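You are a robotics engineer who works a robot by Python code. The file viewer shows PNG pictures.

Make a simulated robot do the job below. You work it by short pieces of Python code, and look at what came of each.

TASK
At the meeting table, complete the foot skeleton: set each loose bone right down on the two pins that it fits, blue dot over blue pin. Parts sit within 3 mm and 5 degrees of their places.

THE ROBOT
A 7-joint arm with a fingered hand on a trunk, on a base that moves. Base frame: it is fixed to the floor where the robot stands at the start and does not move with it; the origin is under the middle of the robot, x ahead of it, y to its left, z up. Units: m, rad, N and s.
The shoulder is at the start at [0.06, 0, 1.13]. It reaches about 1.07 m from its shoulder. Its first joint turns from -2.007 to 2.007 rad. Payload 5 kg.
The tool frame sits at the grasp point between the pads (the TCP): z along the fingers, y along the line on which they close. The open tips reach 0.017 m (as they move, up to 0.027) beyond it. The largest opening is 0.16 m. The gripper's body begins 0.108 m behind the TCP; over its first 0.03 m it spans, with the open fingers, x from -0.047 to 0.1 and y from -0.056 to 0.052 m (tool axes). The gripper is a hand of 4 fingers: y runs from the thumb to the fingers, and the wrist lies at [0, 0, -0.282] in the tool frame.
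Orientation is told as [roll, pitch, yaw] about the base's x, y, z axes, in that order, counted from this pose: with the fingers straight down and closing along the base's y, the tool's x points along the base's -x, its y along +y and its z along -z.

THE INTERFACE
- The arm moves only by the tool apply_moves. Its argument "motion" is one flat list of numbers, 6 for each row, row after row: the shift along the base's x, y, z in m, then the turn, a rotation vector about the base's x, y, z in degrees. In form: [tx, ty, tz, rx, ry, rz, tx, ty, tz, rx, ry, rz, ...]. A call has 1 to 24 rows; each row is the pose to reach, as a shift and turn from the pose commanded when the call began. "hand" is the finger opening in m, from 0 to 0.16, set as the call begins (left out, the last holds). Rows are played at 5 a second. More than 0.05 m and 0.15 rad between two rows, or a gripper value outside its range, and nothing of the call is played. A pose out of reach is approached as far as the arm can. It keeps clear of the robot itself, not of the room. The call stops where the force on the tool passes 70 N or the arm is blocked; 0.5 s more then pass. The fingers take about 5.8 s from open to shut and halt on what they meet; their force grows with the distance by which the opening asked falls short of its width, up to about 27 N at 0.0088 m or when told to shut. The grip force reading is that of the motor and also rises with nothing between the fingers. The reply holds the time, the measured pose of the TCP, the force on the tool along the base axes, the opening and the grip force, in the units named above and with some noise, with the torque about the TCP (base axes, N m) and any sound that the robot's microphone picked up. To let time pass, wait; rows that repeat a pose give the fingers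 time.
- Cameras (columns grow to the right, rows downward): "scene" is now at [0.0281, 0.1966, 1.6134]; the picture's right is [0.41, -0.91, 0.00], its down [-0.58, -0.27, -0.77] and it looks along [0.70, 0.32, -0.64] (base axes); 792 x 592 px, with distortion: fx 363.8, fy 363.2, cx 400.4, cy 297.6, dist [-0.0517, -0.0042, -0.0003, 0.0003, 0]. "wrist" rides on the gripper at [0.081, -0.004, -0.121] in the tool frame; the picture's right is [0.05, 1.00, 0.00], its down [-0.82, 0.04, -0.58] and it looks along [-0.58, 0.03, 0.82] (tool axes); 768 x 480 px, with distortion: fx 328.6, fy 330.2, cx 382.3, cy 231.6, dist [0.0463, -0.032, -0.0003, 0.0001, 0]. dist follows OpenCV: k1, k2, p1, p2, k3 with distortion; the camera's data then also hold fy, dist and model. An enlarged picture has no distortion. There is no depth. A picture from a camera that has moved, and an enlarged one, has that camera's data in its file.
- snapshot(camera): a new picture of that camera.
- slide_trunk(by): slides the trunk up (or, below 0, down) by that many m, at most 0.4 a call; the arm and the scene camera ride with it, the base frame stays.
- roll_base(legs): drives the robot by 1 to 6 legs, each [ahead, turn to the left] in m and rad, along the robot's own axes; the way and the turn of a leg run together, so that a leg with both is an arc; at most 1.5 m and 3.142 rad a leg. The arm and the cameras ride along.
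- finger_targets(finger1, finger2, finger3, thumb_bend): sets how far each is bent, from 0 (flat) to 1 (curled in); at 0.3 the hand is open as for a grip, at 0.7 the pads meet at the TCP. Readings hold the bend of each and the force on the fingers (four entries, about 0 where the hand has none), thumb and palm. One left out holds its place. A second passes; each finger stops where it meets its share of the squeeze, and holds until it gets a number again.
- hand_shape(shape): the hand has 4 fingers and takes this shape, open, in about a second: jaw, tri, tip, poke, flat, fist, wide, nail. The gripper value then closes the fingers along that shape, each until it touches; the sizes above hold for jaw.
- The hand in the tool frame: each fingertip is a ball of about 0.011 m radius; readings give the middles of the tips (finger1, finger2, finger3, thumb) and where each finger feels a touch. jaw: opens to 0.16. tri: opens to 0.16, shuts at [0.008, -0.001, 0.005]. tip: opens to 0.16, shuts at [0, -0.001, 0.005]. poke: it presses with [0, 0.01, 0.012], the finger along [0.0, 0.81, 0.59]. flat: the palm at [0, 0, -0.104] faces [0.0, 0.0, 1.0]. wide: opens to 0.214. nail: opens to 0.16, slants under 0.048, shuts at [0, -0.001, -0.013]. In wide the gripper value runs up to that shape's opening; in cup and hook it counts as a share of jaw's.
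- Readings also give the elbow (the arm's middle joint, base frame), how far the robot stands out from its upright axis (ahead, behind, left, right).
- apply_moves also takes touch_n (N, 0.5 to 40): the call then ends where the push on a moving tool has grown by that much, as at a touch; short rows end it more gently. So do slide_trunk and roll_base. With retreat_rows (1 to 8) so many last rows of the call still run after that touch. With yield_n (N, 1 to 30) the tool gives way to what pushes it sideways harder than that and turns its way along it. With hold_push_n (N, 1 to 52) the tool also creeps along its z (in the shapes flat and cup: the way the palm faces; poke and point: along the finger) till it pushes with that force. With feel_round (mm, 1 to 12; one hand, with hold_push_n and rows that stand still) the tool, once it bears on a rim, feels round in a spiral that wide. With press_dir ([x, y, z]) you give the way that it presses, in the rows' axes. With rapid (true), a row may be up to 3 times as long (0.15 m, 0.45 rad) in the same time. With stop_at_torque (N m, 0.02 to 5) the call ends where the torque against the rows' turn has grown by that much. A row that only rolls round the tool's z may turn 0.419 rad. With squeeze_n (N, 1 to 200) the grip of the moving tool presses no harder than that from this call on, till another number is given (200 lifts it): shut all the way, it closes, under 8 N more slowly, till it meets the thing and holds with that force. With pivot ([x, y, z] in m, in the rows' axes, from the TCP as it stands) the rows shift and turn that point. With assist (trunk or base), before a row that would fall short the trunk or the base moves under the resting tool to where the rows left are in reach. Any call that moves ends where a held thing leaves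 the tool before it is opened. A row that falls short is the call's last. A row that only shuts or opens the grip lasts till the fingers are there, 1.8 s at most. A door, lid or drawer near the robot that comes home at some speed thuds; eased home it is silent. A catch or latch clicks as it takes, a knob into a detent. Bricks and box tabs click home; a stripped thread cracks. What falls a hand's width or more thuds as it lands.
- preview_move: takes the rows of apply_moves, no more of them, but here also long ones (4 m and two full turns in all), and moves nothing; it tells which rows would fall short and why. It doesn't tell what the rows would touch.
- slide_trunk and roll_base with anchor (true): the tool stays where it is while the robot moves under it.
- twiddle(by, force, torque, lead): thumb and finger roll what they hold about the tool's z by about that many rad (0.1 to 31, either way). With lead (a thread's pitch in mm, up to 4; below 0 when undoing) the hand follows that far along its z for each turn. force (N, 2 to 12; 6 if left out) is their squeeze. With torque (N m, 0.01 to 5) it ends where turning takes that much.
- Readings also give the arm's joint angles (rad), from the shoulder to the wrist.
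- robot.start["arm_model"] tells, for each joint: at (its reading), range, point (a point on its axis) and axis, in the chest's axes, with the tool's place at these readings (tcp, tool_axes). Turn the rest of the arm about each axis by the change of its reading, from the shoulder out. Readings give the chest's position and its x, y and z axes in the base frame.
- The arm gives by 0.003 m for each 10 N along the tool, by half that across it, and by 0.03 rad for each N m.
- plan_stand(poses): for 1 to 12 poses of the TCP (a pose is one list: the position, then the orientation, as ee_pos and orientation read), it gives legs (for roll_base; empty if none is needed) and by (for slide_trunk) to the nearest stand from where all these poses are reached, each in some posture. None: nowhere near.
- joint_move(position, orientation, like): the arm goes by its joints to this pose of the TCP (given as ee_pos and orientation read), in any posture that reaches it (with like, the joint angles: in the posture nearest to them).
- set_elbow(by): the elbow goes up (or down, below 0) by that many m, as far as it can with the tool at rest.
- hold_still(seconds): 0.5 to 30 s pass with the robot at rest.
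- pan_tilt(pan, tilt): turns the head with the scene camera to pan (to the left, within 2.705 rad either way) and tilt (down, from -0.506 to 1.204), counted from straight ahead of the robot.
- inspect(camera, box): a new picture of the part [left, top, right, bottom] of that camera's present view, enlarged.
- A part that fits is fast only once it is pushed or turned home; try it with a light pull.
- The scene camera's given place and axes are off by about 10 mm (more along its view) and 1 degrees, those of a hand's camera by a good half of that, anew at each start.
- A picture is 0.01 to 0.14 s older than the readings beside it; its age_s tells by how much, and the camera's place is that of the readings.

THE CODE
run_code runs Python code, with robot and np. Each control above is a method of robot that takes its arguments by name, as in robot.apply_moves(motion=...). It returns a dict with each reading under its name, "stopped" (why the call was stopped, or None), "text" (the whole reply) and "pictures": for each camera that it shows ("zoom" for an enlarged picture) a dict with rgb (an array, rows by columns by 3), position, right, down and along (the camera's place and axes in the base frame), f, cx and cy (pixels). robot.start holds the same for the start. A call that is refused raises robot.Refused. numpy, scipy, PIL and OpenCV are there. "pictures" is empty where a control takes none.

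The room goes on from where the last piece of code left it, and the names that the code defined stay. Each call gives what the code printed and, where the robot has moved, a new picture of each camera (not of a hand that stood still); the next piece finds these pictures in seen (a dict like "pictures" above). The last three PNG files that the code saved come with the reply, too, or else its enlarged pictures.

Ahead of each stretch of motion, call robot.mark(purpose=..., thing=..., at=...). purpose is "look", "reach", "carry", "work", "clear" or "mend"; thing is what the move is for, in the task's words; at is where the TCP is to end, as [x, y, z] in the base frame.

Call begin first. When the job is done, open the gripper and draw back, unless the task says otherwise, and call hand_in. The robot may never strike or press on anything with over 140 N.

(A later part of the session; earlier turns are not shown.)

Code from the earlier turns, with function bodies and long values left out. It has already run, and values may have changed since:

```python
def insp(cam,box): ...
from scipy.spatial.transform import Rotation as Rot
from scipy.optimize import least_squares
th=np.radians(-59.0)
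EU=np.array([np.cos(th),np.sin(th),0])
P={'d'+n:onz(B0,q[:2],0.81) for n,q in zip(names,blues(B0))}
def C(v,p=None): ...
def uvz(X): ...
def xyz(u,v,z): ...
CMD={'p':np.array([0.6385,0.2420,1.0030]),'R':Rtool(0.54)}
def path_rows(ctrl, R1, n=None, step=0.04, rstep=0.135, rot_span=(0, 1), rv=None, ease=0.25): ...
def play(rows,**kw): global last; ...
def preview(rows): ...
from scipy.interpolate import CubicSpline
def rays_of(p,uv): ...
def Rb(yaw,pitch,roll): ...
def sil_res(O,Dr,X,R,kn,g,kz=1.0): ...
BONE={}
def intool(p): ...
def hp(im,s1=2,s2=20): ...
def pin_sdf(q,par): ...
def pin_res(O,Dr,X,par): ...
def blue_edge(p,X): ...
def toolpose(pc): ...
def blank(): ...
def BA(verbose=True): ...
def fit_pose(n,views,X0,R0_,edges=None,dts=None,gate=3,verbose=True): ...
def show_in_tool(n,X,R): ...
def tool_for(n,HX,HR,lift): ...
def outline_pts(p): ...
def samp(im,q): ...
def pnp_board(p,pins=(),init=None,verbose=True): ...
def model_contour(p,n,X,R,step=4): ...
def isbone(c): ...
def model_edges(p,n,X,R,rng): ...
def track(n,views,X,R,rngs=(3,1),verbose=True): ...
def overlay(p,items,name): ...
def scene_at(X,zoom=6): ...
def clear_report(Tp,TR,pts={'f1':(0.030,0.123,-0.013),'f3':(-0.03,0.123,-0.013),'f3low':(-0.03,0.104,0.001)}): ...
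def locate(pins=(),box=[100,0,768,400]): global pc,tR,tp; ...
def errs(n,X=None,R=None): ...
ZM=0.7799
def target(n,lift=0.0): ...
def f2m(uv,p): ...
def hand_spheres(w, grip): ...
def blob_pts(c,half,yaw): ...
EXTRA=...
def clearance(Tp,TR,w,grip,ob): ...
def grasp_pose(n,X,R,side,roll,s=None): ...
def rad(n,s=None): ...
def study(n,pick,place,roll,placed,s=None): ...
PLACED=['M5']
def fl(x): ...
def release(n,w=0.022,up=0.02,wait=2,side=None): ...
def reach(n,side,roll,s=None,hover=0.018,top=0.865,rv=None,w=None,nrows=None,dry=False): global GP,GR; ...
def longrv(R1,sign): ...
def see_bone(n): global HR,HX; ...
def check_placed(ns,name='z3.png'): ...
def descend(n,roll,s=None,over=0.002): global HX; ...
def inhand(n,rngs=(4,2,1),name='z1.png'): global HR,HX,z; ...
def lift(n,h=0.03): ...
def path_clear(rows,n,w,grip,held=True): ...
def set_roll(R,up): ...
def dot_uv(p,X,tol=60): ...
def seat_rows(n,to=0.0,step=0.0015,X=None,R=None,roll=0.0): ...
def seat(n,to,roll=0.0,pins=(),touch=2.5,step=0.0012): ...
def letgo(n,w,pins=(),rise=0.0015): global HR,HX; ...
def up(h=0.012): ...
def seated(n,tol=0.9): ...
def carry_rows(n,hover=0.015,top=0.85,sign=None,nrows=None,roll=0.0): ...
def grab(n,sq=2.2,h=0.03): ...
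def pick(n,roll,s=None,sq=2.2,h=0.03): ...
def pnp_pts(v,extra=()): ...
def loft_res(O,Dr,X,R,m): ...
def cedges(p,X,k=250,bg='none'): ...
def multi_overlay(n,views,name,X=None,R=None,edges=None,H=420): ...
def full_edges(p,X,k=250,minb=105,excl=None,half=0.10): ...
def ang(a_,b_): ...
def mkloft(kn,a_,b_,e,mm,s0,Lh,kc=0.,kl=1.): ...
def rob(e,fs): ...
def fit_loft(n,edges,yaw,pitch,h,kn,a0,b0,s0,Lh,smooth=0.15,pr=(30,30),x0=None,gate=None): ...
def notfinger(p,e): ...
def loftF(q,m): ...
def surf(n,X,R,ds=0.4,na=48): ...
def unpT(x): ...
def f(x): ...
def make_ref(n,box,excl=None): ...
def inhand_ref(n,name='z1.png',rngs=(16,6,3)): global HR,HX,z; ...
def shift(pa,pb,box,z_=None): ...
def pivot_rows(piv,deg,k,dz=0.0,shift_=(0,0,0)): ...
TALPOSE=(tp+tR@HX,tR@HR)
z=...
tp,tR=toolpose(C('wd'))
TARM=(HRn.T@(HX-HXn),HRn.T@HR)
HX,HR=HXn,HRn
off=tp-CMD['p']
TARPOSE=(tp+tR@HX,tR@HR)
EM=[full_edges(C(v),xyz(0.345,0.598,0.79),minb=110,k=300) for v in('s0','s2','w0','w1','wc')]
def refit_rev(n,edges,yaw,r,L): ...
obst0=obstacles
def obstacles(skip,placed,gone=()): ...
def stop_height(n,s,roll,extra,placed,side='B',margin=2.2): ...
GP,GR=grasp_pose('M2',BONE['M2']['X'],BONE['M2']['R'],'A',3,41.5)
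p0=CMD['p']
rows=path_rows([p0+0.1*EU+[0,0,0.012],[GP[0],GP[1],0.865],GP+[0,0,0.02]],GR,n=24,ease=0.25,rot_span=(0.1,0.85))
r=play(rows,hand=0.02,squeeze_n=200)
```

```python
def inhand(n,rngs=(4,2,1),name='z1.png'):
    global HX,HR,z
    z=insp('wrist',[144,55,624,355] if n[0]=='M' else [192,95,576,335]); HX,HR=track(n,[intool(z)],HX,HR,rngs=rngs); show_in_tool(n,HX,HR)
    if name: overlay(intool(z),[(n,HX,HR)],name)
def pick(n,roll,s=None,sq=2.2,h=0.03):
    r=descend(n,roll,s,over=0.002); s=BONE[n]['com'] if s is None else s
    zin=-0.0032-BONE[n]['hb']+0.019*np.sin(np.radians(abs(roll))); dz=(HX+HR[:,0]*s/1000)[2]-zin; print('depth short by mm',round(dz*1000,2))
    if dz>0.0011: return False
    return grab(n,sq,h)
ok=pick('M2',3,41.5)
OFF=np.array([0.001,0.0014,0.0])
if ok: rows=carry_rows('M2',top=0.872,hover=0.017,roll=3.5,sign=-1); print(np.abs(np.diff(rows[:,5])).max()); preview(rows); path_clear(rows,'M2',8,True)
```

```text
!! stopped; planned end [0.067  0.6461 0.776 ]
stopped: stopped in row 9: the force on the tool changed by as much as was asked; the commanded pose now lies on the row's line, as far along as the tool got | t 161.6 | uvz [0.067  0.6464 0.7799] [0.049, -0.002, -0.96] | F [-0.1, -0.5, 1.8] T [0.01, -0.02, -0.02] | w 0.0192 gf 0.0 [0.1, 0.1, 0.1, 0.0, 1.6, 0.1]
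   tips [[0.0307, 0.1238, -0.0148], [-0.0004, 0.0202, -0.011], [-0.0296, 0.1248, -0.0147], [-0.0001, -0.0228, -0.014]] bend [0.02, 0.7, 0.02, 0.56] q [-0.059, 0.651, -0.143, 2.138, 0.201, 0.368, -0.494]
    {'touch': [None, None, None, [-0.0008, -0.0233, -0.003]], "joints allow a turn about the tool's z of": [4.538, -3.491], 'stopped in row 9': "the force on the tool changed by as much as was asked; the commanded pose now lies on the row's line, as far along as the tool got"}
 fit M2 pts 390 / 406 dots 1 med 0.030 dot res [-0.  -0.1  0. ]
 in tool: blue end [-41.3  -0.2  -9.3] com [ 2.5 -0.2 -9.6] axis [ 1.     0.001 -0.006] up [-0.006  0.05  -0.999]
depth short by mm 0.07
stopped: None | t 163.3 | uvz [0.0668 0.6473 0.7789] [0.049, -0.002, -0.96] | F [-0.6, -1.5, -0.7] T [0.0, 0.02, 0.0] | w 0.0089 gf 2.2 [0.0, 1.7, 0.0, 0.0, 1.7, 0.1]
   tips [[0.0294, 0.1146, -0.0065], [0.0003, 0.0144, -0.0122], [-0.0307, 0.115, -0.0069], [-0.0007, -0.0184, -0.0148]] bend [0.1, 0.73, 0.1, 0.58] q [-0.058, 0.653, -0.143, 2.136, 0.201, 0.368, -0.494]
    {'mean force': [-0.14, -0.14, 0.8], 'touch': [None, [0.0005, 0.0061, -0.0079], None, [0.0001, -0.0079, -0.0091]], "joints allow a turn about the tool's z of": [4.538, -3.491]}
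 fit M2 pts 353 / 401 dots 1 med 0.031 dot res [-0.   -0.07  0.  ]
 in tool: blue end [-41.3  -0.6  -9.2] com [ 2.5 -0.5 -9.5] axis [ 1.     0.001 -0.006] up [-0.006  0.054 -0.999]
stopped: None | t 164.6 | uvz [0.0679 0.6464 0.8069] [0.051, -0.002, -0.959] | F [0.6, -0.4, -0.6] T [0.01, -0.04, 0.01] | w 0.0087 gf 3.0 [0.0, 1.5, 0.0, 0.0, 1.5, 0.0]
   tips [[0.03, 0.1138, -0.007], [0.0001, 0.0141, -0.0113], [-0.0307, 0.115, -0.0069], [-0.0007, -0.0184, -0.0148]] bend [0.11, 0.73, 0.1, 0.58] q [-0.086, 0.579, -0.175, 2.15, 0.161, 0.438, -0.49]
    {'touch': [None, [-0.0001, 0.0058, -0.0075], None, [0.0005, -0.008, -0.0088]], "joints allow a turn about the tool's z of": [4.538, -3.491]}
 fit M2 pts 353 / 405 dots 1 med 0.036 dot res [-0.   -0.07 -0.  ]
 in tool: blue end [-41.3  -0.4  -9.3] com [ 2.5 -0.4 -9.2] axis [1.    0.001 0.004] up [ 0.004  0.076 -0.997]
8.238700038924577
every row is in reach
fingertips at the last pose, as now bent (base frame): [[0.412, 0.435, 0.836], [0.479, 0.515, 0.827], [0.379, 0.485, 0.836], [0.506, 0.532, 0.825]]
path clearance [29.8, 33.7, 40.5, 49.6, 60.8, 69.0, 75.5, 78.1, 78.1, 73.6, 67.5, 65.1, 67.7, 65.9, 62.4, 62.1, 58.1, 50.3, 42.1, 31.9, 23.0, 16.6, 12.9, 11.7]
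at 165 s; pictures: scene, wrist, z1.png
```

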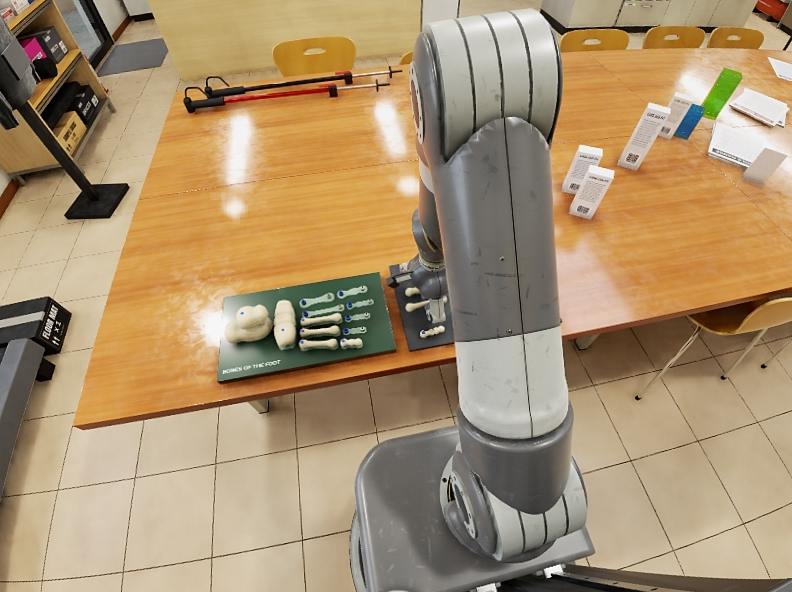

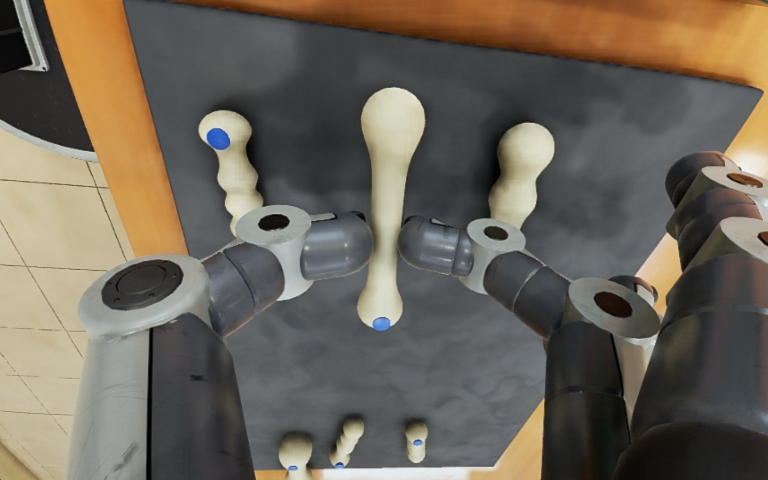

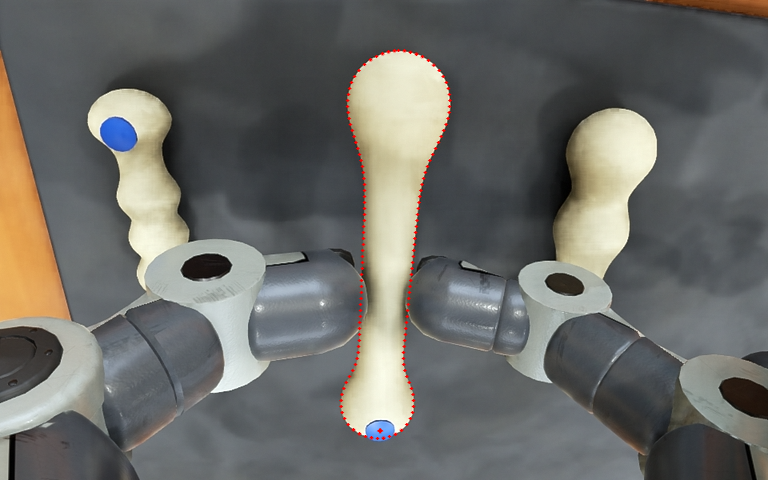

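```python
H0=HX.copy(); r=play(rows)
inhand('M2'); locate(['T3','T1','T2']); e=errs('M2')
if not r['stopped'] and np.linalg.norm(HX-H0)<0.001 and max(abs(e[0][:2]).max(),abs(e[1][:2]).max())<0.003:
    r=seat('M2',0.003,roll=3.5,pins=['T3','T1','T2'])
```

```text
stopped: None | t 169.6 | uvz [-0.1952  0.6895  0.8131] [0.138, -0.001, 2.148] | F [-0.1, 0.0, -0.7] T [0.01, -0.03, 0.0] | w 0.0079 gf 2.0 [0.0, 1.5, 0.0, 0.1, 1.6, 0.1]
   tips [[0.03, 0.1138, -0.007], [0.0001, 0.0141, -0.0113], [-0.0307, 0.115, -0.0069], [-0.0007, -0.0184, -0.0148]] bend [0.11, 0.73, 0.1, 0.58] q [-1.093, 1.11, -1.004, 1.663, 0.651, 1.365, 2.447]
    {'touch': [None, [0.0007, 0.0047, -0.0074], None, [0.0002, -0.0078, -0.0089]], "joints allow a turn about the tool's z of": [1.047, -6.283]}
 fit M2 pts 333 / 394 dots 1 med 0.052 dot res [-0.   -0.01 -0.  ]
 in tool: blue end [-41.3  -0.6  -9. ] com [ 2.4 -0.6 -8.8] axis [1.    0.001 0.005] up [ 0.005  0.072 -0.997]
 pnp: edges 177 pins ['T3', 'T1'] med 0.065 dx [-0.45  2.42  0.45] dr [-0.0011  0.001   0.0011]
 tool [-0.1958  0.6897  0.8133] [0.139  0.0007 2.1482] true-cmd [ 0.9  1.5 -0.1] [0.0014 0.0031 0.003 ]
 hole err mm: blue [-0.11 -0.15 16.62] silver [-0.11  0.07 16.28] rot deg [-3.8  0.2  0.2]
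path clearance [10.7, 9.7, 8.7, 7.7, 6.8, 5.8, 4.8, 3.8, 2.9, 1.9, 0.9, -0.0]
!! stopped; planned end [-0.1949  0.688   0.8   ]
stopped: stopped in row 12: the force on the tool changed by as much as was asked; the commanded pose now lies on the row's line, as far along as the tool got | t 172.7 | uvz [-0.1948  0.69    0.801 ] [0.132, 0.009, 2.142] | F [0.0, -0.1, 1.2] T [0.03, 0.02, -0.01] | w 0.0079 gf 1.9 [0.1, 2.7, 0.0, 0.0, 1.9, 0.1]
   tips [[0.03, 0.1138, -0.007], [0.0001, 0.0141, -0.0113], [-0.0307, 0.115, -0.0069], [-0.0007, -0.0184, -0.0148]] bend [0.11, 0.73, 0.1, 0.58] q [-1.094, 1.131, -0.997, 1.663, 0.674, 1.342, 2.457]
    {'touch': [None, [0.0005, 0.0123, -0.0068], None, [0.0003, -0.0076, -0.0089]], "joints allow a turn about the tool's z of": [1.047, -6.283], 'stopped in row 12': "the force on the tool changed by as much as was asked; the commanded pose now lies on the row's line, as far along as the tool got"}
 fit M2 pts 328 / 395 dots 1 med 0.031 dot res [0.   0.01 0.  ]
 in tool: blue end [-41.3  -0.7  -9.1] com [ 2.4 -0.7 -8.8] axis [1.    0.001 0.006] up [ 0.006  0.063 -0.998]
 pnp: edges 170 pins ['T3', 'T1'] med 0.072 dx [ 0.84  2.6  -0.05] dr [-0.0015  0.0006 -0.0008]
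 tool [-0.1956  0.6901  0.8014] [0.1327 0.0098 2.1417] true-cmd [1.4 1.7 1.4] [-0.0026  0.0002 -0.0009]
 hole err mm: blue [0.04 0.56 4.42] silver [0.04 0.22 4.75] rot deg [-4.  -0.2 -0.2]
at 173 s; pictures: scene, wrist, z1.png
```

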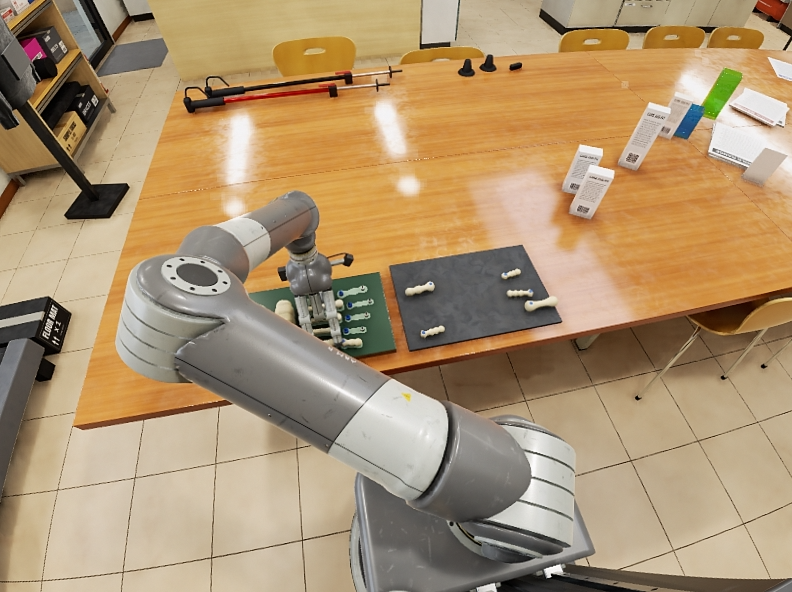

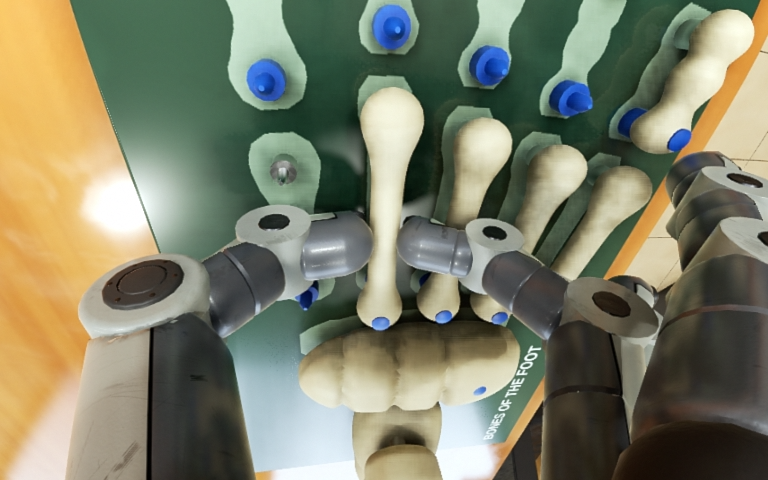

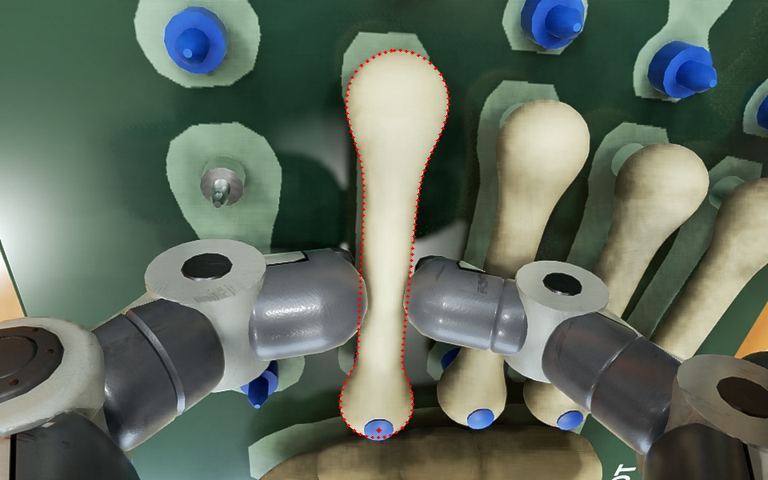

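```python
r=letgo('M2',0.017,['T3','T1'],rise=0.002)
if seated('M2'):
    PLACED.append('M2'); up(0.02)
    print(clearance(*grasp_pose('M1',BONE['M1']['X'],BONE['M1']['R'],'B',5,43),26,False,obstacles('M1',PLACED)),stop_height('M1',43,5,3.5,PLACED))
    rows=reach('M1','B',5,s=43,top=0.865,hover=0.02,dry=True); preview(rows); path_clear(rows,'M1',26,True)
    r=reach('M1','B',5,s=43,top=0.865,hover=0.02,w=0.027); see_bone('M1')
```

```text
stopped: None | t 174.1 | uvz [-0.1956  0.688   0.8036] [0.132, 0.009, 2.142] | F [-0.1, 0.1, 0.4] T [-0.02, -0.01, 0.02] | w 0.0156 gf 0.2 [0.0, 0.3, 0.0, 0.0, 0.0, 0.0]
   tips [[0.03, 0.1138, -0.007], [0.0001, 0.0188, -0.0111], [-0.0307, 0.115, -0.0069], [-0.0004, -0.0207, -0.0145]] bend [0.11, 0.71, 0.1, 0.57] q [-1.096, 1.127, -0.998, 1.665, 0.672, 1.344, 2.459]
    {"joints allow a turn about the tool's z of": [1.047, -6.283]}
 pnp: edges 168 pins ['T3', 'T1'] med 0.073 dx [-0.16  1.86 -0.8 ] dr [-0.0009  0.0008 -0.0005]
 tool [-0.1961  0.6897  0.803 ] [0.1326 0.0098 2.1419] true-cmd [ 0.8  1.9 -0.5] [-0.0025  0.0001 -0.0006]
 fit M2 pts 331 / 397 dots 1 med 0.037 dot res [-0.   -0.06 -0.  ]
 in tool: blue end [-41.   -1.2  -2.6] com [ 2.7 -1.3 -2.5] axis [ 1.    -0.004  0.002] up [ 0.003  0.133 -0.991]
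 hole err mm: blue [-0.1   0.29 -0.4 ] silver [-0.1   0.41  0.2 ] rot deg [ 0.1 -0.4  0.1]
stopped: None | t 175.0 | uvz [-0.1939  0.6872  0.8235] [0.13, 0.009, 2.143] | F [0.7, 0.2, 0.5] T [-0.03, 0.0, -0.02] | w 0.0164 gf 0.1 [0.0, 0.1, 0.0, 0.1, 0.0, 0.1]
   tips [[0.0308, 0.1245, -0.0151], [0.0001, 0.0188, -0.0111], [-0.0307, 0.1241, -0.0131], [-0.0004, -0.0207, -0.0145]] bend [0.01, 0.71, 0.02, 0.57] q [-1.107, 1.094, -1.018, 1.674, 0.635, 1.367, 2.459]
    {"joints allow a turn about the tool's z of": [1.047, -6.283]}
{'finger': (48.2, 'T2'), 'thumb': (3.8, 'T2'), 'spare': (99, '')} {'thumb': (0.0, 'M2'), 'spare': (2.5, 'M4'), 'finger': (3.0, 'M2')}
every row is in reach
fingertips at the last pose, as now bent (base frame): [[0.617, -0.101, 0.825], [0.689, -0.02, 0.812], [0.584, -0.05, 0.824], [0.723, 0.002, 0.811]]
path clearance [21.3, 28.1, 34.1, 35.2, 40.1, 53.1, 51.6, 67.8, 65.4, 66.9, 67.3, 76.0, 97.4, 97.7, 72.0, 56.4, 49.6, 38.4, 28.9, 21.5, 16.0, 13.9]
stopped: None | t 179.7 | uvz [0.3711 0.5988 0.7979] [0.091, -0.006, 2.136] | F [0.0, -0.4, -0.7] T [-0.01, 0.01, 0.04] | w 0.0263 gf 0.1 [0.1, 0.1, 0.0, 0.0, 0.0, 0.0]
   tips [[0.0302, 0.122, -0.0117], [-0.0002, 0.024, -0.0104], [-0.0304, 0.1243, -0.0155], [0.0003, -0.0258, -0.0144]] bend [0.03, 0.68, 0.02, 0.54] q [-0.031, 1.04, -0.939, 1.799, 0.667, 1.093, 1.473]
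    {"joints allow a turn about the tool's z of": [2.269, -5.76]}
 in tool: blue end [-43.   -2.7   8.5] com [-10.1  -2.7   8.5] axis [ 1.     0.    -0.001] up [-0.001  0.097 -0.995]
 fit M1 pts 619 / 619 dots 1 med 0.037 dot res [0.   0.08 0.  ]
 in tool: blue end [-44.   -2.5   8.6] com [-11.1  -2.4   8.5] axis [ 1.     0.002 -0.003] up [-0.003  0.09  -0.996]
at 180 s; pictures: scene, wrist, z1.png
```

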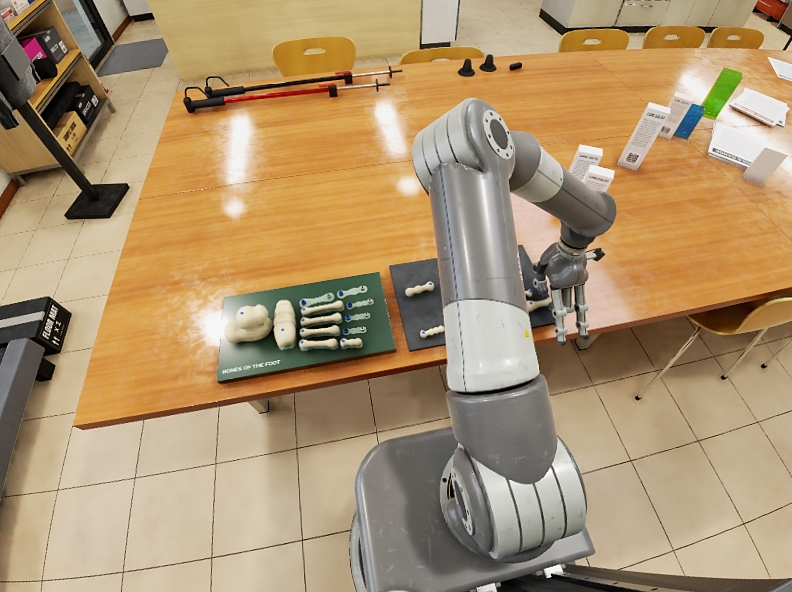

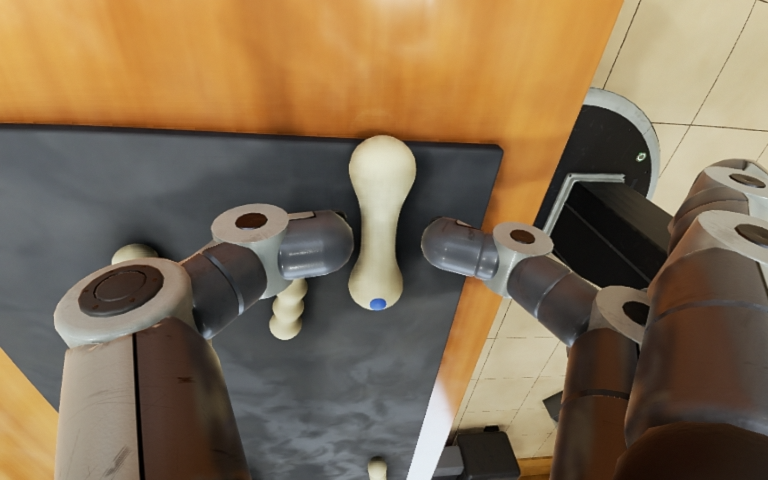

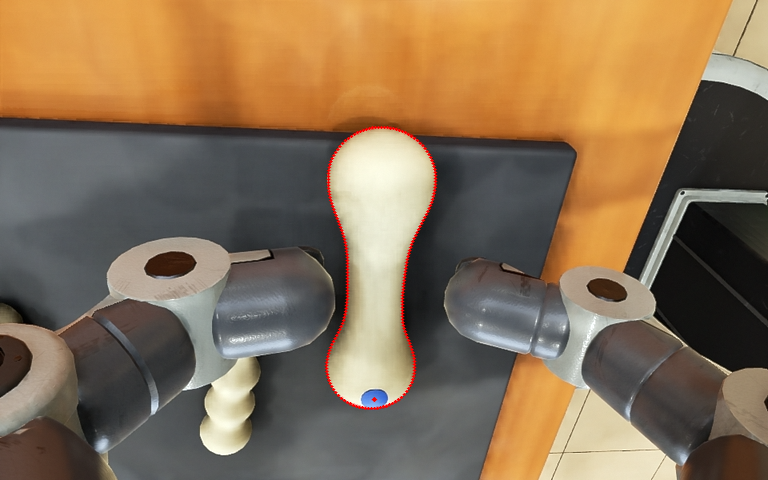

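```python
ok=pick('M1',5,43,sq=2.5)
if ok: rows=carry_rows('M1',top=0.865,hover=0.017,roll=3.5); preview(rows); path_clear(rows,'M1',12,True)
```

```text
!! stopped; planned end [0.3698 0.5976 0.7765]
stopped: stopped in row 8: the force on the tool changed by as much as was asked; the commanded pose now lies on the row's line, as far along as the tool got | t 181.9 | uvz [0.3705 0.5989 0.7804] [0.088, -0.004, 2.133] | F [-0.4, -1.0, 1.4] T [-0.01, -0.03, 0.0] | w 0.0266 gf 0.0 [0.0, 0.1, 0.1, 0.0, 1.0, 0.0]
   tips [[0.0302, 0.122, -0.0117], [-0.0002, 0.024, -0.0104], [-0.0304, 0.1243, -0.0155], [0.0003, -0.0258, -0.0144]] bend [0.03, 0.68, 0.02, 0.54] q [-0.019, 1.068, -0.915, 1.794, 0.705, 1.061, 1.47]
    {'touch': [None, None, None, [-0.0003, -0.0274, -0.0022]], "joints allow a turn about the tool's z of": [2.094, -5.76], 'stopped in row 8': "the force on the tool changed by as much as was asked; the commanded pose now lies on the row's line, as far along as the tool got"}
 fit M1 pts 333 / 333 dots 1 med 0.042 dot res [0.   0.04 0.  ]
 in tool: blue end [-42.7  -0.4 -10.3] com [ -9.8  -0.4 -10.4] axis [ 1.     0.001 -0.001] up [-0.001  0.088 -0.996]
depth short by mm 1.07
stopped: None | t 183.7 | uvz [0.3708 0.5973 0.7806] [0.091, -0.003, 2.133] | F [-0.2, -0.1, -0.4] T [0.03, -0.05, -0.02] | w 0.0141 gf 2.3 [0.0, 1.8, 0.0, 0.1, 1.9, 0.1]
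   tips [[0.0301, 0.1181, -0.0091], [0.0003, 0.0167, -0.0118], [-0.0302, 0.1137, -0.0051], [0.0001, -0.0217, -0.0141]] bend [0.07, 0.72, 0.12, 0.56] q [-0.019, 1.068, -0.915, 1.798, 0.707, 1.061, 1.468]
    {'mean force': [-0.01, 0.0, 0.37], 'touch': [None, [0.0, 0.0084, -0.0089], None, [0.0002, -0.0097, -0.0118]], "joints allow a turn about the tool's z of": [2.094, -5.76]}
 fit M1 pts 291 / 322 dots 1 med 0.042 dot res [0.   0.02 0.  ]
 in tool: blue end [-42.6  -1.1 -10.4] com [ -9.7  -0.6 -10.4] axis [1.    0.016 0.001] up [ 0.     0.088 -0.996]
stopped: None | t 185.0 | uvz [0.371  0.598  0.8105] [0.088, -0.005, 2.134] | F [-0.4, 0.1, 0.2] T [0.02, 0.04, 0.01] | w 0.0145 gf 2.8 [0.0, 1.6, 0.0, 0.0, 1.6, 0.0]
   tips [[0.0298, 0.119, -0.0087], [0.0003, 0.0167, -0.0118], [-0.0302, 0.1137, -0.0051], [0.0001, -0.0217, -0.0141]] bend [0.06, 0.72, 0.12, 0.56] q [-0.042, 1.018, -0.951, 1.808, 0.648, 1.103, 1.477]
    {'touch': [None, [-0.0008, 0.0083, -0.0088], None, [-0.0006, -0.0098, -0.01]], "joints allow a turn about the tool's z of": [2.269, -5.76]}
 fit M1 pts 606 / 653 dots 1 med 0.049 dot res [0.   0.06 0.  ]
 in tool: blue end [-42.6  -1.1  -8.2] com [-9.7 -0.5 -9.6] axis [ 0.999  0.018 -0.045] up [-0.046  0.095 -0.994]
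every row is in reach
fingertips at the last pose, as now bent (base frame): [[0.447, 0.448, 0.841], [0.51, 0.533, 0.83], [0.415, 0.5, 0.84], [0.54, 0.556, 0.826]]
path clearance [26.0, 31.7, 39.0, 46.7, 56.8, 62.3, 69.7, 87.7, 99, 90.1, 73.0, 67.0, 65.7, 66.7, 72.8, 60.9, 57.8, 53.6, 44.8, 41.8, 33.1, 24.0, 17.8, 15.6]
at 185 s; pictures: scene, wrist, z1.png
```

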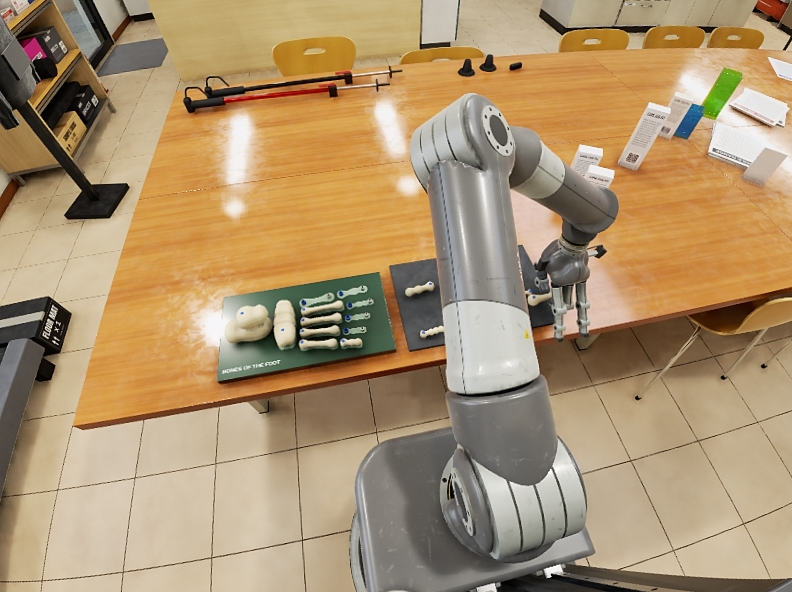

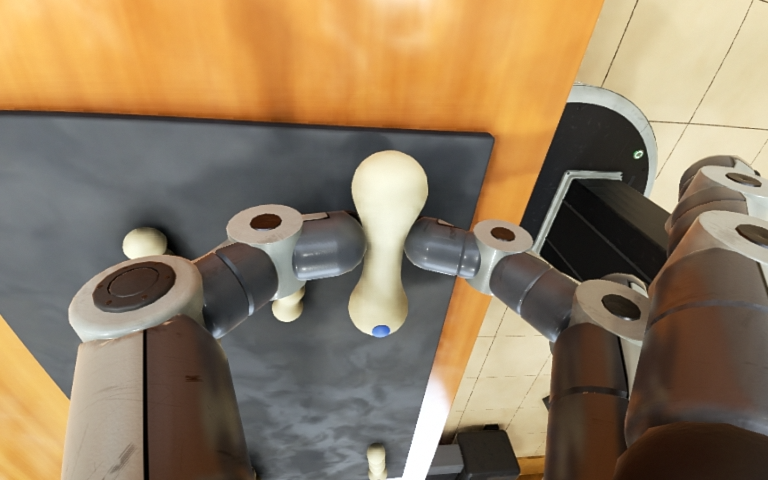

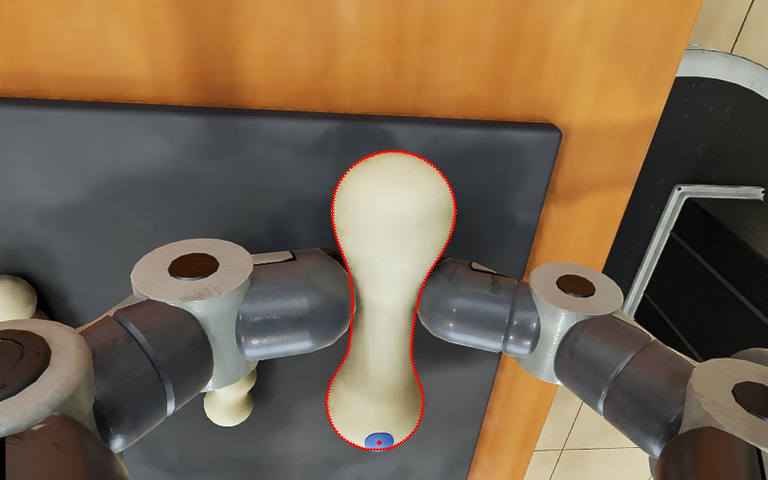

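```python
H0=HX.copy(); r=play(rows)
inhand('M1'); locate(['T3','T1','T2']); e=errs('M1')
if not r['stopped'] and np.linalg.norm(HX-H0)<0.0015 and max(abs(e[0][:2]).max(),abs(e[1][:2]).max())<0.003:
    r=seat('M1',0.003,roll=3.5,pins=['T3','T1','T2'])
```

```text
stopped: None | t 190.1 | uvz [-0.197   0.727   0.8152] [0.159, -0.05, 2.209] | F [-0.8, -0.4, -1.7] T [-0.02, 0.0, 0.03] | w 0.0145 gf 2.0 [0.0, 1.6, 0.0, 0.0, 1.8, 0.1]
   tips [[0.0298, 0.119, -0.0087], [0.0003, 0.0167, -0.0118], [-0.0302, 0.1137, -0.0051], [0.0001, -0.0217, -0.0141]] bend [0.06, 0.72, 0.12, 0.56] q [-0.96, 1.121, -0.934, 1.513, 0.588, 1.421, 2.395]
    {'touch': [None, [-0.0004, 0.0079, -0.0081], None, [0.0004, -0.0097, -0.0092]], "joints allow a turn about the tool's z of": [1.222, -6.283]}
 fit M1 pts 529 / 606 dots 1 med 0.056 dot res [0.01 0.13 0.  ]
 in tool: blue end [-42.6  -1.2  -8. ] com [-9.8 -0.6 -9.6] axis [ 0.999  0.019 -0.048] up [-0.05   0.096 -0.994]
 pnp: edges 121 pins ['T3', 'T1', 'T2'] med 0.069 dx [-0.75  0.93 -0.45] dr [-0.0005 -0.0006  0.0007]
 tool [-0.1977  0.7277  0.8148] [ 0.1582 -0.05    2.2087] true-cmd [ 0.9  1.3 -0.4] [0.0018 0.0041 0.001 ]
 hole err mm: blue [ 0.06 -0.24 16.64] silver [ 0.06 -0.   16.67] rot deg [-3.5 -0.   0.2]
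path clearance [14.1, 13.2, 12.2, 11.3, 10.3, 9.3, 8.4, 7.4, 6.4, 5.5, 4.5, 3.6]
stopped: None | t 192.8 | uvz [-0.1976  0.727   0.8009] [0.157, -0.05, 2.209] | F [-0.1, 0.0, -1.0] T [-0.02, 0.0, -0.02] | w 0.0145 gf 2.5 [0.0, 1.6, 0.0, 0.0, 1.8, 0.0]
   tips [[0.0298, 0.119, -0.0087], [0.0003, 0.0167, -0.0118], [-0.0302, 0.1137, -0.0051], [0.0001, -0.0217, -0.0141]] bend [0.06, 0.72, 0.12, 0.56] q [-0.955, 1.141, -0.922, 1.511, 0.611, 1.401, 2.395]
    {'touch': [None, [-0.0005, 0.0081, -0.009], None, [0.0, -0.0102, -0.0106]], "joints allow a turn about the tool's z of": [1.047, -6.283]}
 fit M1 pts 575 / 633 dots 1 med 0.072 dot res [0.01 0.1  0.  ]
 in tool: blue end [-42.7  -1.3  -7.9] com [-9.8 -0.6 -9.6] axis [ 0.998  0.02  -0.051] up [-0.053  0.098 -0.994]
 pnp: edges 114 pins ['T3', 'T1', 'T2'] med 0.068 dx [ 0.48  0.79 -0.43] dr [-0.0003  0.0003  0.0003]
 tool [-0.1982  0.7273  0.8012] [ 0.1576 -0.0504  2.2086] true-cmd [ 0.4  1.4 -0.3] [0.0024 0.0045 0.0015]
 hole err mm: blue [-0.44 -0.46  2.98] silver [-0.44 -0.28  3.19] rot deg [-3.4 -0.2  0.2]
at 193 s; pictures: scene, wrist, z1.png
```

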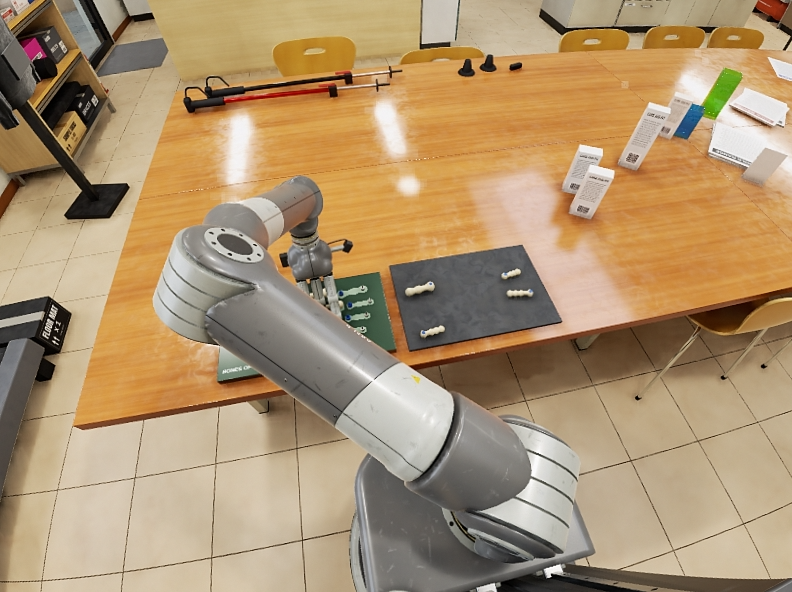

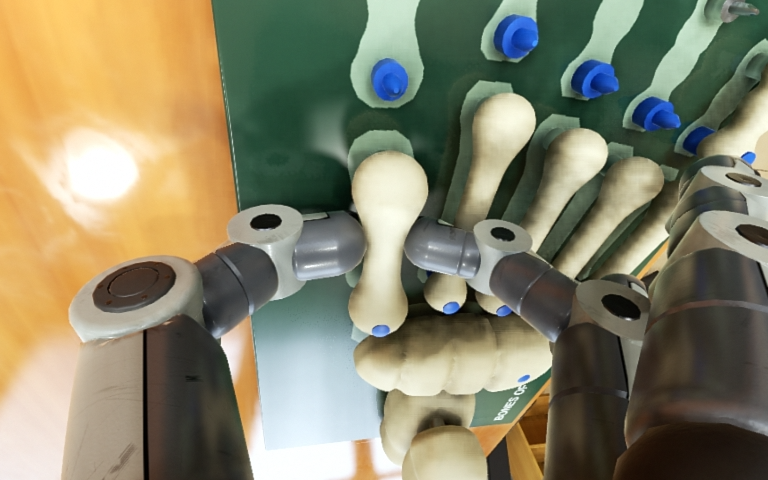

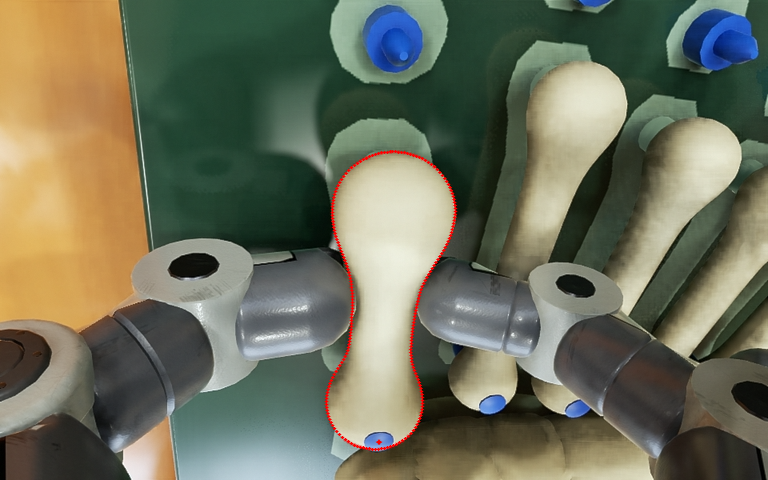

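```python
r=letgo('M1',0.023,['T3','T1','T2'],rise=0.002)
print(seated('M1'))
if seated('M1'): PLACED.append('M1')
pl=list(PLACED)
for n,side,ss in(('T4','B',(10,24)),('T3','B',(11,27)),('T2','A',(13,30)),('T1','A',(17,22,33,45))):
    for s in ss: print(n,s,clearance(*grasp_pose(n,BONE[n]['X'],BONE[n]['R'],side,4,s),25,False,obstacles(n,pl)),stop_height(n,s,4,3,pl))
    if side=='A':
        for s in ss: print(n,s,'B->A',clearance(*grasp_pose(n,BONE[n]['X'],BONE[n]['R'],'B',0,s),25,False,obstacles(n,pl)),stop_height(n,s,0,-4,pl,side='A'))
    pl.append(n)
```

```text
stopped: None | t 194.2 | uvz [-0.1972  0.7271  0.8042] [0.157, -0.05, 2.209] | F [0.2, -0.5, 0.3] T [-0.02, -0.03, -0.01] | w 0.0225 gf 0.2 [0.1, 0.0, 0.0, 0.1, 0.0, 0.1]
   tips [[0.0301, 0.1243, -0.0153], [-0.0004, 0.0216, -0.0108], [-0.0302, 0.1256, -0.0143], [0.0004, -0.0242, -0.0146]] bend [0.02, 0.7, 0.01, 0.55] q [-0.956, 1.138, -0.923, 1.511, 0.607, 1.405, 2.395]
    {"joints allow a turn about the tool's z of": [1.047, -6.283]}
 pnp: edges 117 pins ['T3', 'T1', 'T2'] med 0.072 dx [0.62 2.79 0.48] dr [-0.0005 -0.0008 -0.0013]
 tool [-0.198   0.7276  0.8034] [ 0.157  -0.0505  2.2089] true-cmd [ 0.6  1.4 -0.1] [0.0028 0.0041 0.0017]
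 fit M1 pts 610 / 646 dots 1 med 0.056 dot res [0.   0.05 0.  ]
 in tool: blue end [-42.3  -1.6  -2.2] com [-9.5 -1.  -3.6] axis [ 0.999  0.019 -0.044] up [-0.046  0.157 -0.987]
 hole err mm: blue [-0.34 -0.21 -0.53] silver [-0.34 -0.01 -0.82] rot deg [0.  0.2 0.2]
True
T4 10 {'finger': (6.1, 'T2'), 'thumb': (62.6, 'T2'), 'spare': (28.0, 'T2')} {'spare': (0.0, 'T5'), 'finger': (4.0, 'T5'), 'thumb': (8.5, 'bT3')}
T4 24 {'finger': (9.1, 'T2'), 'thumb': (67.9, 'T2'), 'spare': (32.3, 'T2')} {'thumb': (0.0, 'bT3'), 'spare': (0.0, 'T5'), 'finger': (4.0, 'T5')}
T3 11 {'finger': (99, ''), 'thumb': (45.3, 'T1'), 'spare': (99, '')} {'spare': (0.0, 'T5'), 'finger': (5.0, 'T4'), 'thumb': (8.5, 'bT2')}
T3 27 {'finger': (99, ''), 'thumb': (46.4, 'T1'), 'spare': (99, '')} {'thumb': (0.0, 'bT2'), 'spare': (0.0, 'T5'), 'finger': (4.5, 'T4')}
T2 13 {'finger': (99, ''), 'thumb': (99, ''), 'spare': (99, '')} {'thumb': (0.0, 'sT1'), 'finger': (4.5, 'T3'), 'spare': (5.0, 'T5')}
T2 30 {'finger': (99, ''), 'thumb': (99, ''), 'spare': (99, '')} {'finger': (3.5, 'T3'), 'thumb': (3.5, 'sT1'), 'spare': (6.5, 'T5')}
T2 13 B->A {'finger': (99, ''), 'thumb': (99, ''), 'spare': (99, '')} {'finger': (0.0, 'sT1'), 'spare': (0.0, 'sT1'), 'thumb': (9.0, 'T3')}
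T2 30 B->A {'finger': (99, ''), 'thumb': (99, ''), 'spare': (99, '')} {'spare': (0.0, 'sT1'), 'finger': (0.5, 'sT1'), 'thumb': (8.5, 'T3')}
T1 17 {'finger': (99, ''), 'thumb': (99, ''), 'spare': (99, '')} {'thumb': (0.0, 'M1'), 'finger': (5.0, 'T2'), 'spare': (7.5, 'T4')}
T1 22 {'finger': (99, ''), 'thumb': (99, ''), 'spare': (99, '')} {'thumb': (0.0, 'M1'), 'finger': (3.5, 'T2'), 'spare': (7.5, 'T4')}
T1 33 {'finger': (99, ''), 'thumb': (99, ''), 'spare': (99, '')} {'thumb': (0.0, 'M1'), 'finger': (3.5, 'T2'), 'spare': (6.0, 'T4')}
T1 45 {'finger': (99, ''), 'thumb': (99, ''), 'spare': (99, '')} {'thumb': (0.0, 'T2'), 'finger': (1.5, 'T2'), 'spare': (6.0, 'T4')}
T1 17 B->A {'finger': (99, ''), 'thumb': (99, ''), 'spare': (99, '')} {'finger': (0.0, 'M1'), 'spare': (0.0, 'M1'), 'thumb': (9.5, 'T2')}
T1 22 B->A {'finger': (99, ''), 'thumb': (99, ''), 'spare': (99, '')} {'finger': (0.0, 'M1'), 'spare': (0.0, 'M1'), 'thumb': (8.5, 'T2')}
T1 33 B->A {'finger': (99, ''), 'thumb': (99, ''), 'spare': (99, '')} {'finger': (0.0, 'M1'), 'spare': (0.0, 'M1'), 'thumb': (8.0, 'T2')}
T1 45 B->A {'finger': (99, ''), 'thumb': (99, ''), 'spare': (99, '')} {'finger': (0.0, 'T2'), 'spare': (0.0, 'M1'), 'thumb': (6.5, 'T2')}
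at 194 s; pictures: scene, wrist, z1.png
```

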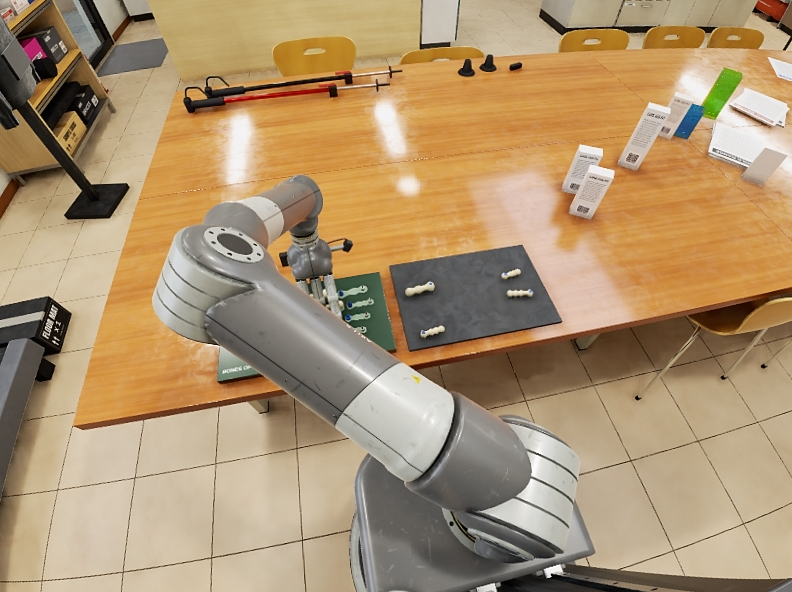

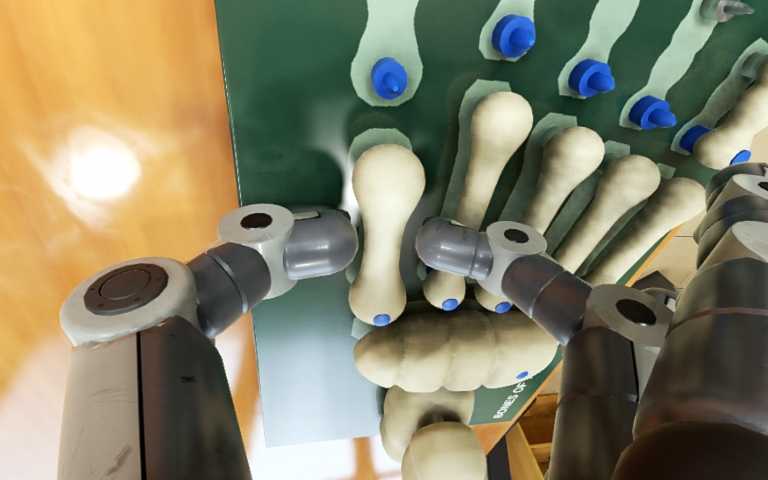

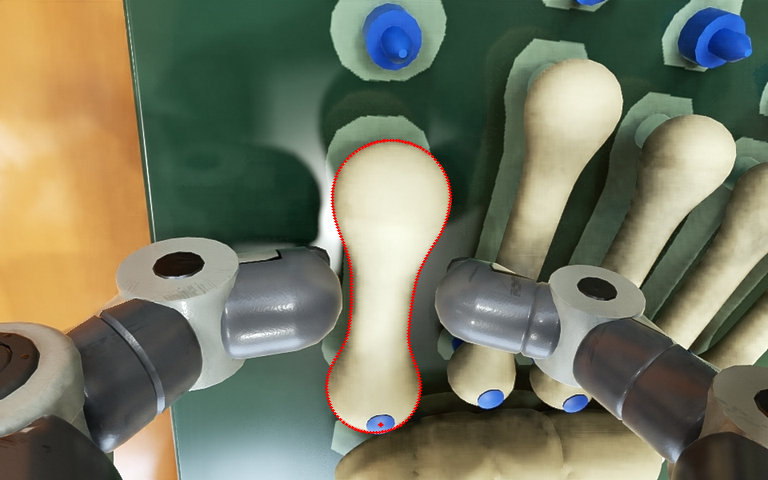

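```python
up(0.02)
rows=reach('T4','B',3,s=24,top=0.86,hover=0.02,dry=True); t=robot.preview_move(motion=[float(x) for x in rows.ravel()])['text']; print(t[:40]); path_clear(rows,'T4',26,False)
assert t.startswith('every')
r=reach('T4','B',3,s=24,top=0.86,hover=0.02,w=0.026); see_bone('T4')
g=HX+HR[:,0]*0.024; assert abs(g[0])<0.003 and abs(g[1]+0.002)<0.003 and abs(HR[1,0])<0.03
ok=pick('T4',3,24)
if ok: rows=carry_rows('T4',top=0.855,hover=0.018,roll=3); preview(rows); path_clear(rows,'T4',10,True)
```

```text
stopped: None | t 195.0 | uvz [-0.1965  0.7259  0.8246] [0.157, -0.05, 2.209] | F [-0.5, 0.5, -0.5] T [0.0, 0.0, 0.0] | w 0.0226 gf 0.0 [0.0, 0.1, 0.0, 0.0, 0.0, 0.0]
   tips [[0.0301, 0.1243, -0.0153], [-0.0004, 0.0216, -0.0108], [-0.0302, 0.1233, -0.0127], [0.0004, -0.0242, -0.0146]] bend [0.02, 0.7, 0.02, 0.55] q [-0.963, 1.107, -0.939, 1.517, 0.574, 1.429, 2.396]
    {"joints allow a turn about the tool's z of": [1.222, -6.283]}
every row is in reach
fingertips at the 
path clearance [17.0, 20.5, 23.3, 31.0, 46.6, 46.5, 55.8, 71.1, 62.1, 64.0, 60.3, 73.5, 98.2, 82.8, 66.9, 54.3, 45.8, 34.3, 26.1, 23.2]
stopped: None | t 199.4 | uvz [0.3258 0.7081 0.7985] [0.054, -0.003, 2.286] | F [0.5, 0.8, -0.2] T [-0.02, -0.01, -0.01] | w 0.0254 gf 0.0 [0.0, 0.0, 0.0, 0.0, 0.0, 0.1]
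   tips [[0.0301, 0.1243, -0.0153], [-0.0002, 0.0245, -0.0108], [-0.0303, 0.1227, -0.0127], [-0.0004, -0.0252, -0.0136]] bend [0.02, 0.69, 0.02, 0.54] q [-0.098, 1.098, -0.892, 1.583, 0.62, 1.159, 1.552]
    {"joints allow a turn about the tool's z of": [2.094, -5.585]}
 in tool: blue end [-24.  -2.  11.] com [-4.6 -2.  11. ] axis [ 1.     0.    -0.003] up [-0.003  0.055 -0.998]
 fit T4 pts 439 / 479 dots 1 med 0.060 dot res [ 0.01  0.21 -0.  ]
 in tool: blue end [-24.5  -1.3   9.5] com [-5.1 -1.3  9.1] axis [ 1.     0.    -0.021] up [-0.021  0.057 -0.998]
stopped: None | t 201.5 | uvz [0.3246 0.7071 0.7804] [0.05, -0.002, 2.284] | F [0.2, -0.5, 0.0] T [0.0, -0.01, -0.01] | w 0.0257 gf 0.0 [0.1, 0.0, 0.0, 0.1, 0.3, 0.1]
   tips [[0.0301, 0.1243, -0.0153], [-0.0002, 0.0245, -0.0108], [-0.0303, 0.1227, -0.0127], [-0.0004, -0.0252, -0.0136]] bend [0.02, 0.69, 0.02, 0.54] q [-0.089, 1.124, -0.874, 1.583, 0.651, 1.129, 1.55]
    {"joints allow a turn about the tool's z of": [1.92, -5.76]}
 fit T4 pts 431 / 468 dots 1 med 0.058 dot res [ 0.01  0.2  -0.  ]
 in tool: blue end [-23.5  -1.2  -8.6] com [-4.1 -1.2 -9. ] axis [ 1.    -0.001 -0.019] up [-0.019  0.054 -0.998]
depth short by mm -0.07
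stopped: None | t 203.5 | uvz [0.3245 0.7072 0.7799] [0.05, -0.002, 2.284] | F [-0.4, -0.2, 1.7] T [-0.01, 0.03, 0.02] | w 0.0066 gf 2.1 [0.1, 2.4, 0.0, 0.0, 2.4, 0.0]
   tips [[0.0301, 0.1143, -0.0078], [0.0003, 0.0125, -0.0117], [-0.0303, 0.1161, -0.008], [0.0002, -0.0178, -0.0139]] bend [0.11, 0.73, 0.1, 0.58] q [-0.089, 1.124, -0.873, 1.581, 0.653, 1.129, 1.552]
    {'mean force': [0.14, 0.17, 0.71], 'touch': [None, [0.0004, 0.0035, -0.009], None, [0.0001, -0.0096, -0.0087]], "joints allow a turn about the tool's z of": [1.92, -5.76]}
 fit T4 pts 279 / 325 dots 1 med 0.048 dot res [ 0.01  0.12 -0.  ]
 in tool: blue end [-23.3  -1.   -9.2] com [-3.9 -1.  -9.6] axis [ 1.    -0.001 -0.021] up [-0.021  0.052 -0.998]
stopped: None | t 204.8 | uvz [0.3261 0.7067 0.8082] [0.052, -0.002, 2.284] | F [0.2, -0.1, -0.8] T [-0.01, 0.0, 0.0] | w 0.0064 gf 2.4 [0.0, 2.0, 0.0, 0.0, 1.9, 0.0]
   tips [[0.0301, 0.1143, -0.0078], [-0.0005, 0.0134, -0.0115], [-0.0305, 0.1132, -0.0067], [0.0002, -0.0178, -0.0139]] bend [0.11, 0.73, 0.11, 0.58] q [-0.105, 1.077, -0.901, 1.592, 0.604, 1.169, 1.553]
    {'touch': [None, [-0.0005, 0.0043, -0.0075], None, [-0.0005, -0.0082, -0.0089]], "joints allow a turn about the tool's z of": [2.094, -5.585]}
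 fit T4 pts 311 / 358 dots 1 med 0.042 dot res [ 0.01  0.13 -0.  ]
 in tool: blue end [-23.4  -1.1  -8.6] com [-4.  -1.1 -9.1] axis [ 1.    -0.    -0.024] up [-0.023  0.062 -0.998]
every row is in reach
fingertips at the last pose, as now bent (base frame): [[0.378, 0.342, 0.833], [0.456, 0.413, 0.827], [0.352, 0.396, 0.835], [0.484, 0.426, 0.826]]
path clearance [36.8, 43.9, 53.3, 58.3, 65.1, 79.1, 99, 86.3, 67.5, 59.3, 62.3, 62.5, 70.2, 66.5, 48.9, 39.4, 33.8, 22.4, 15.0, 12.5]
at 205 s; pictures: scene, wrist, z1.png
```

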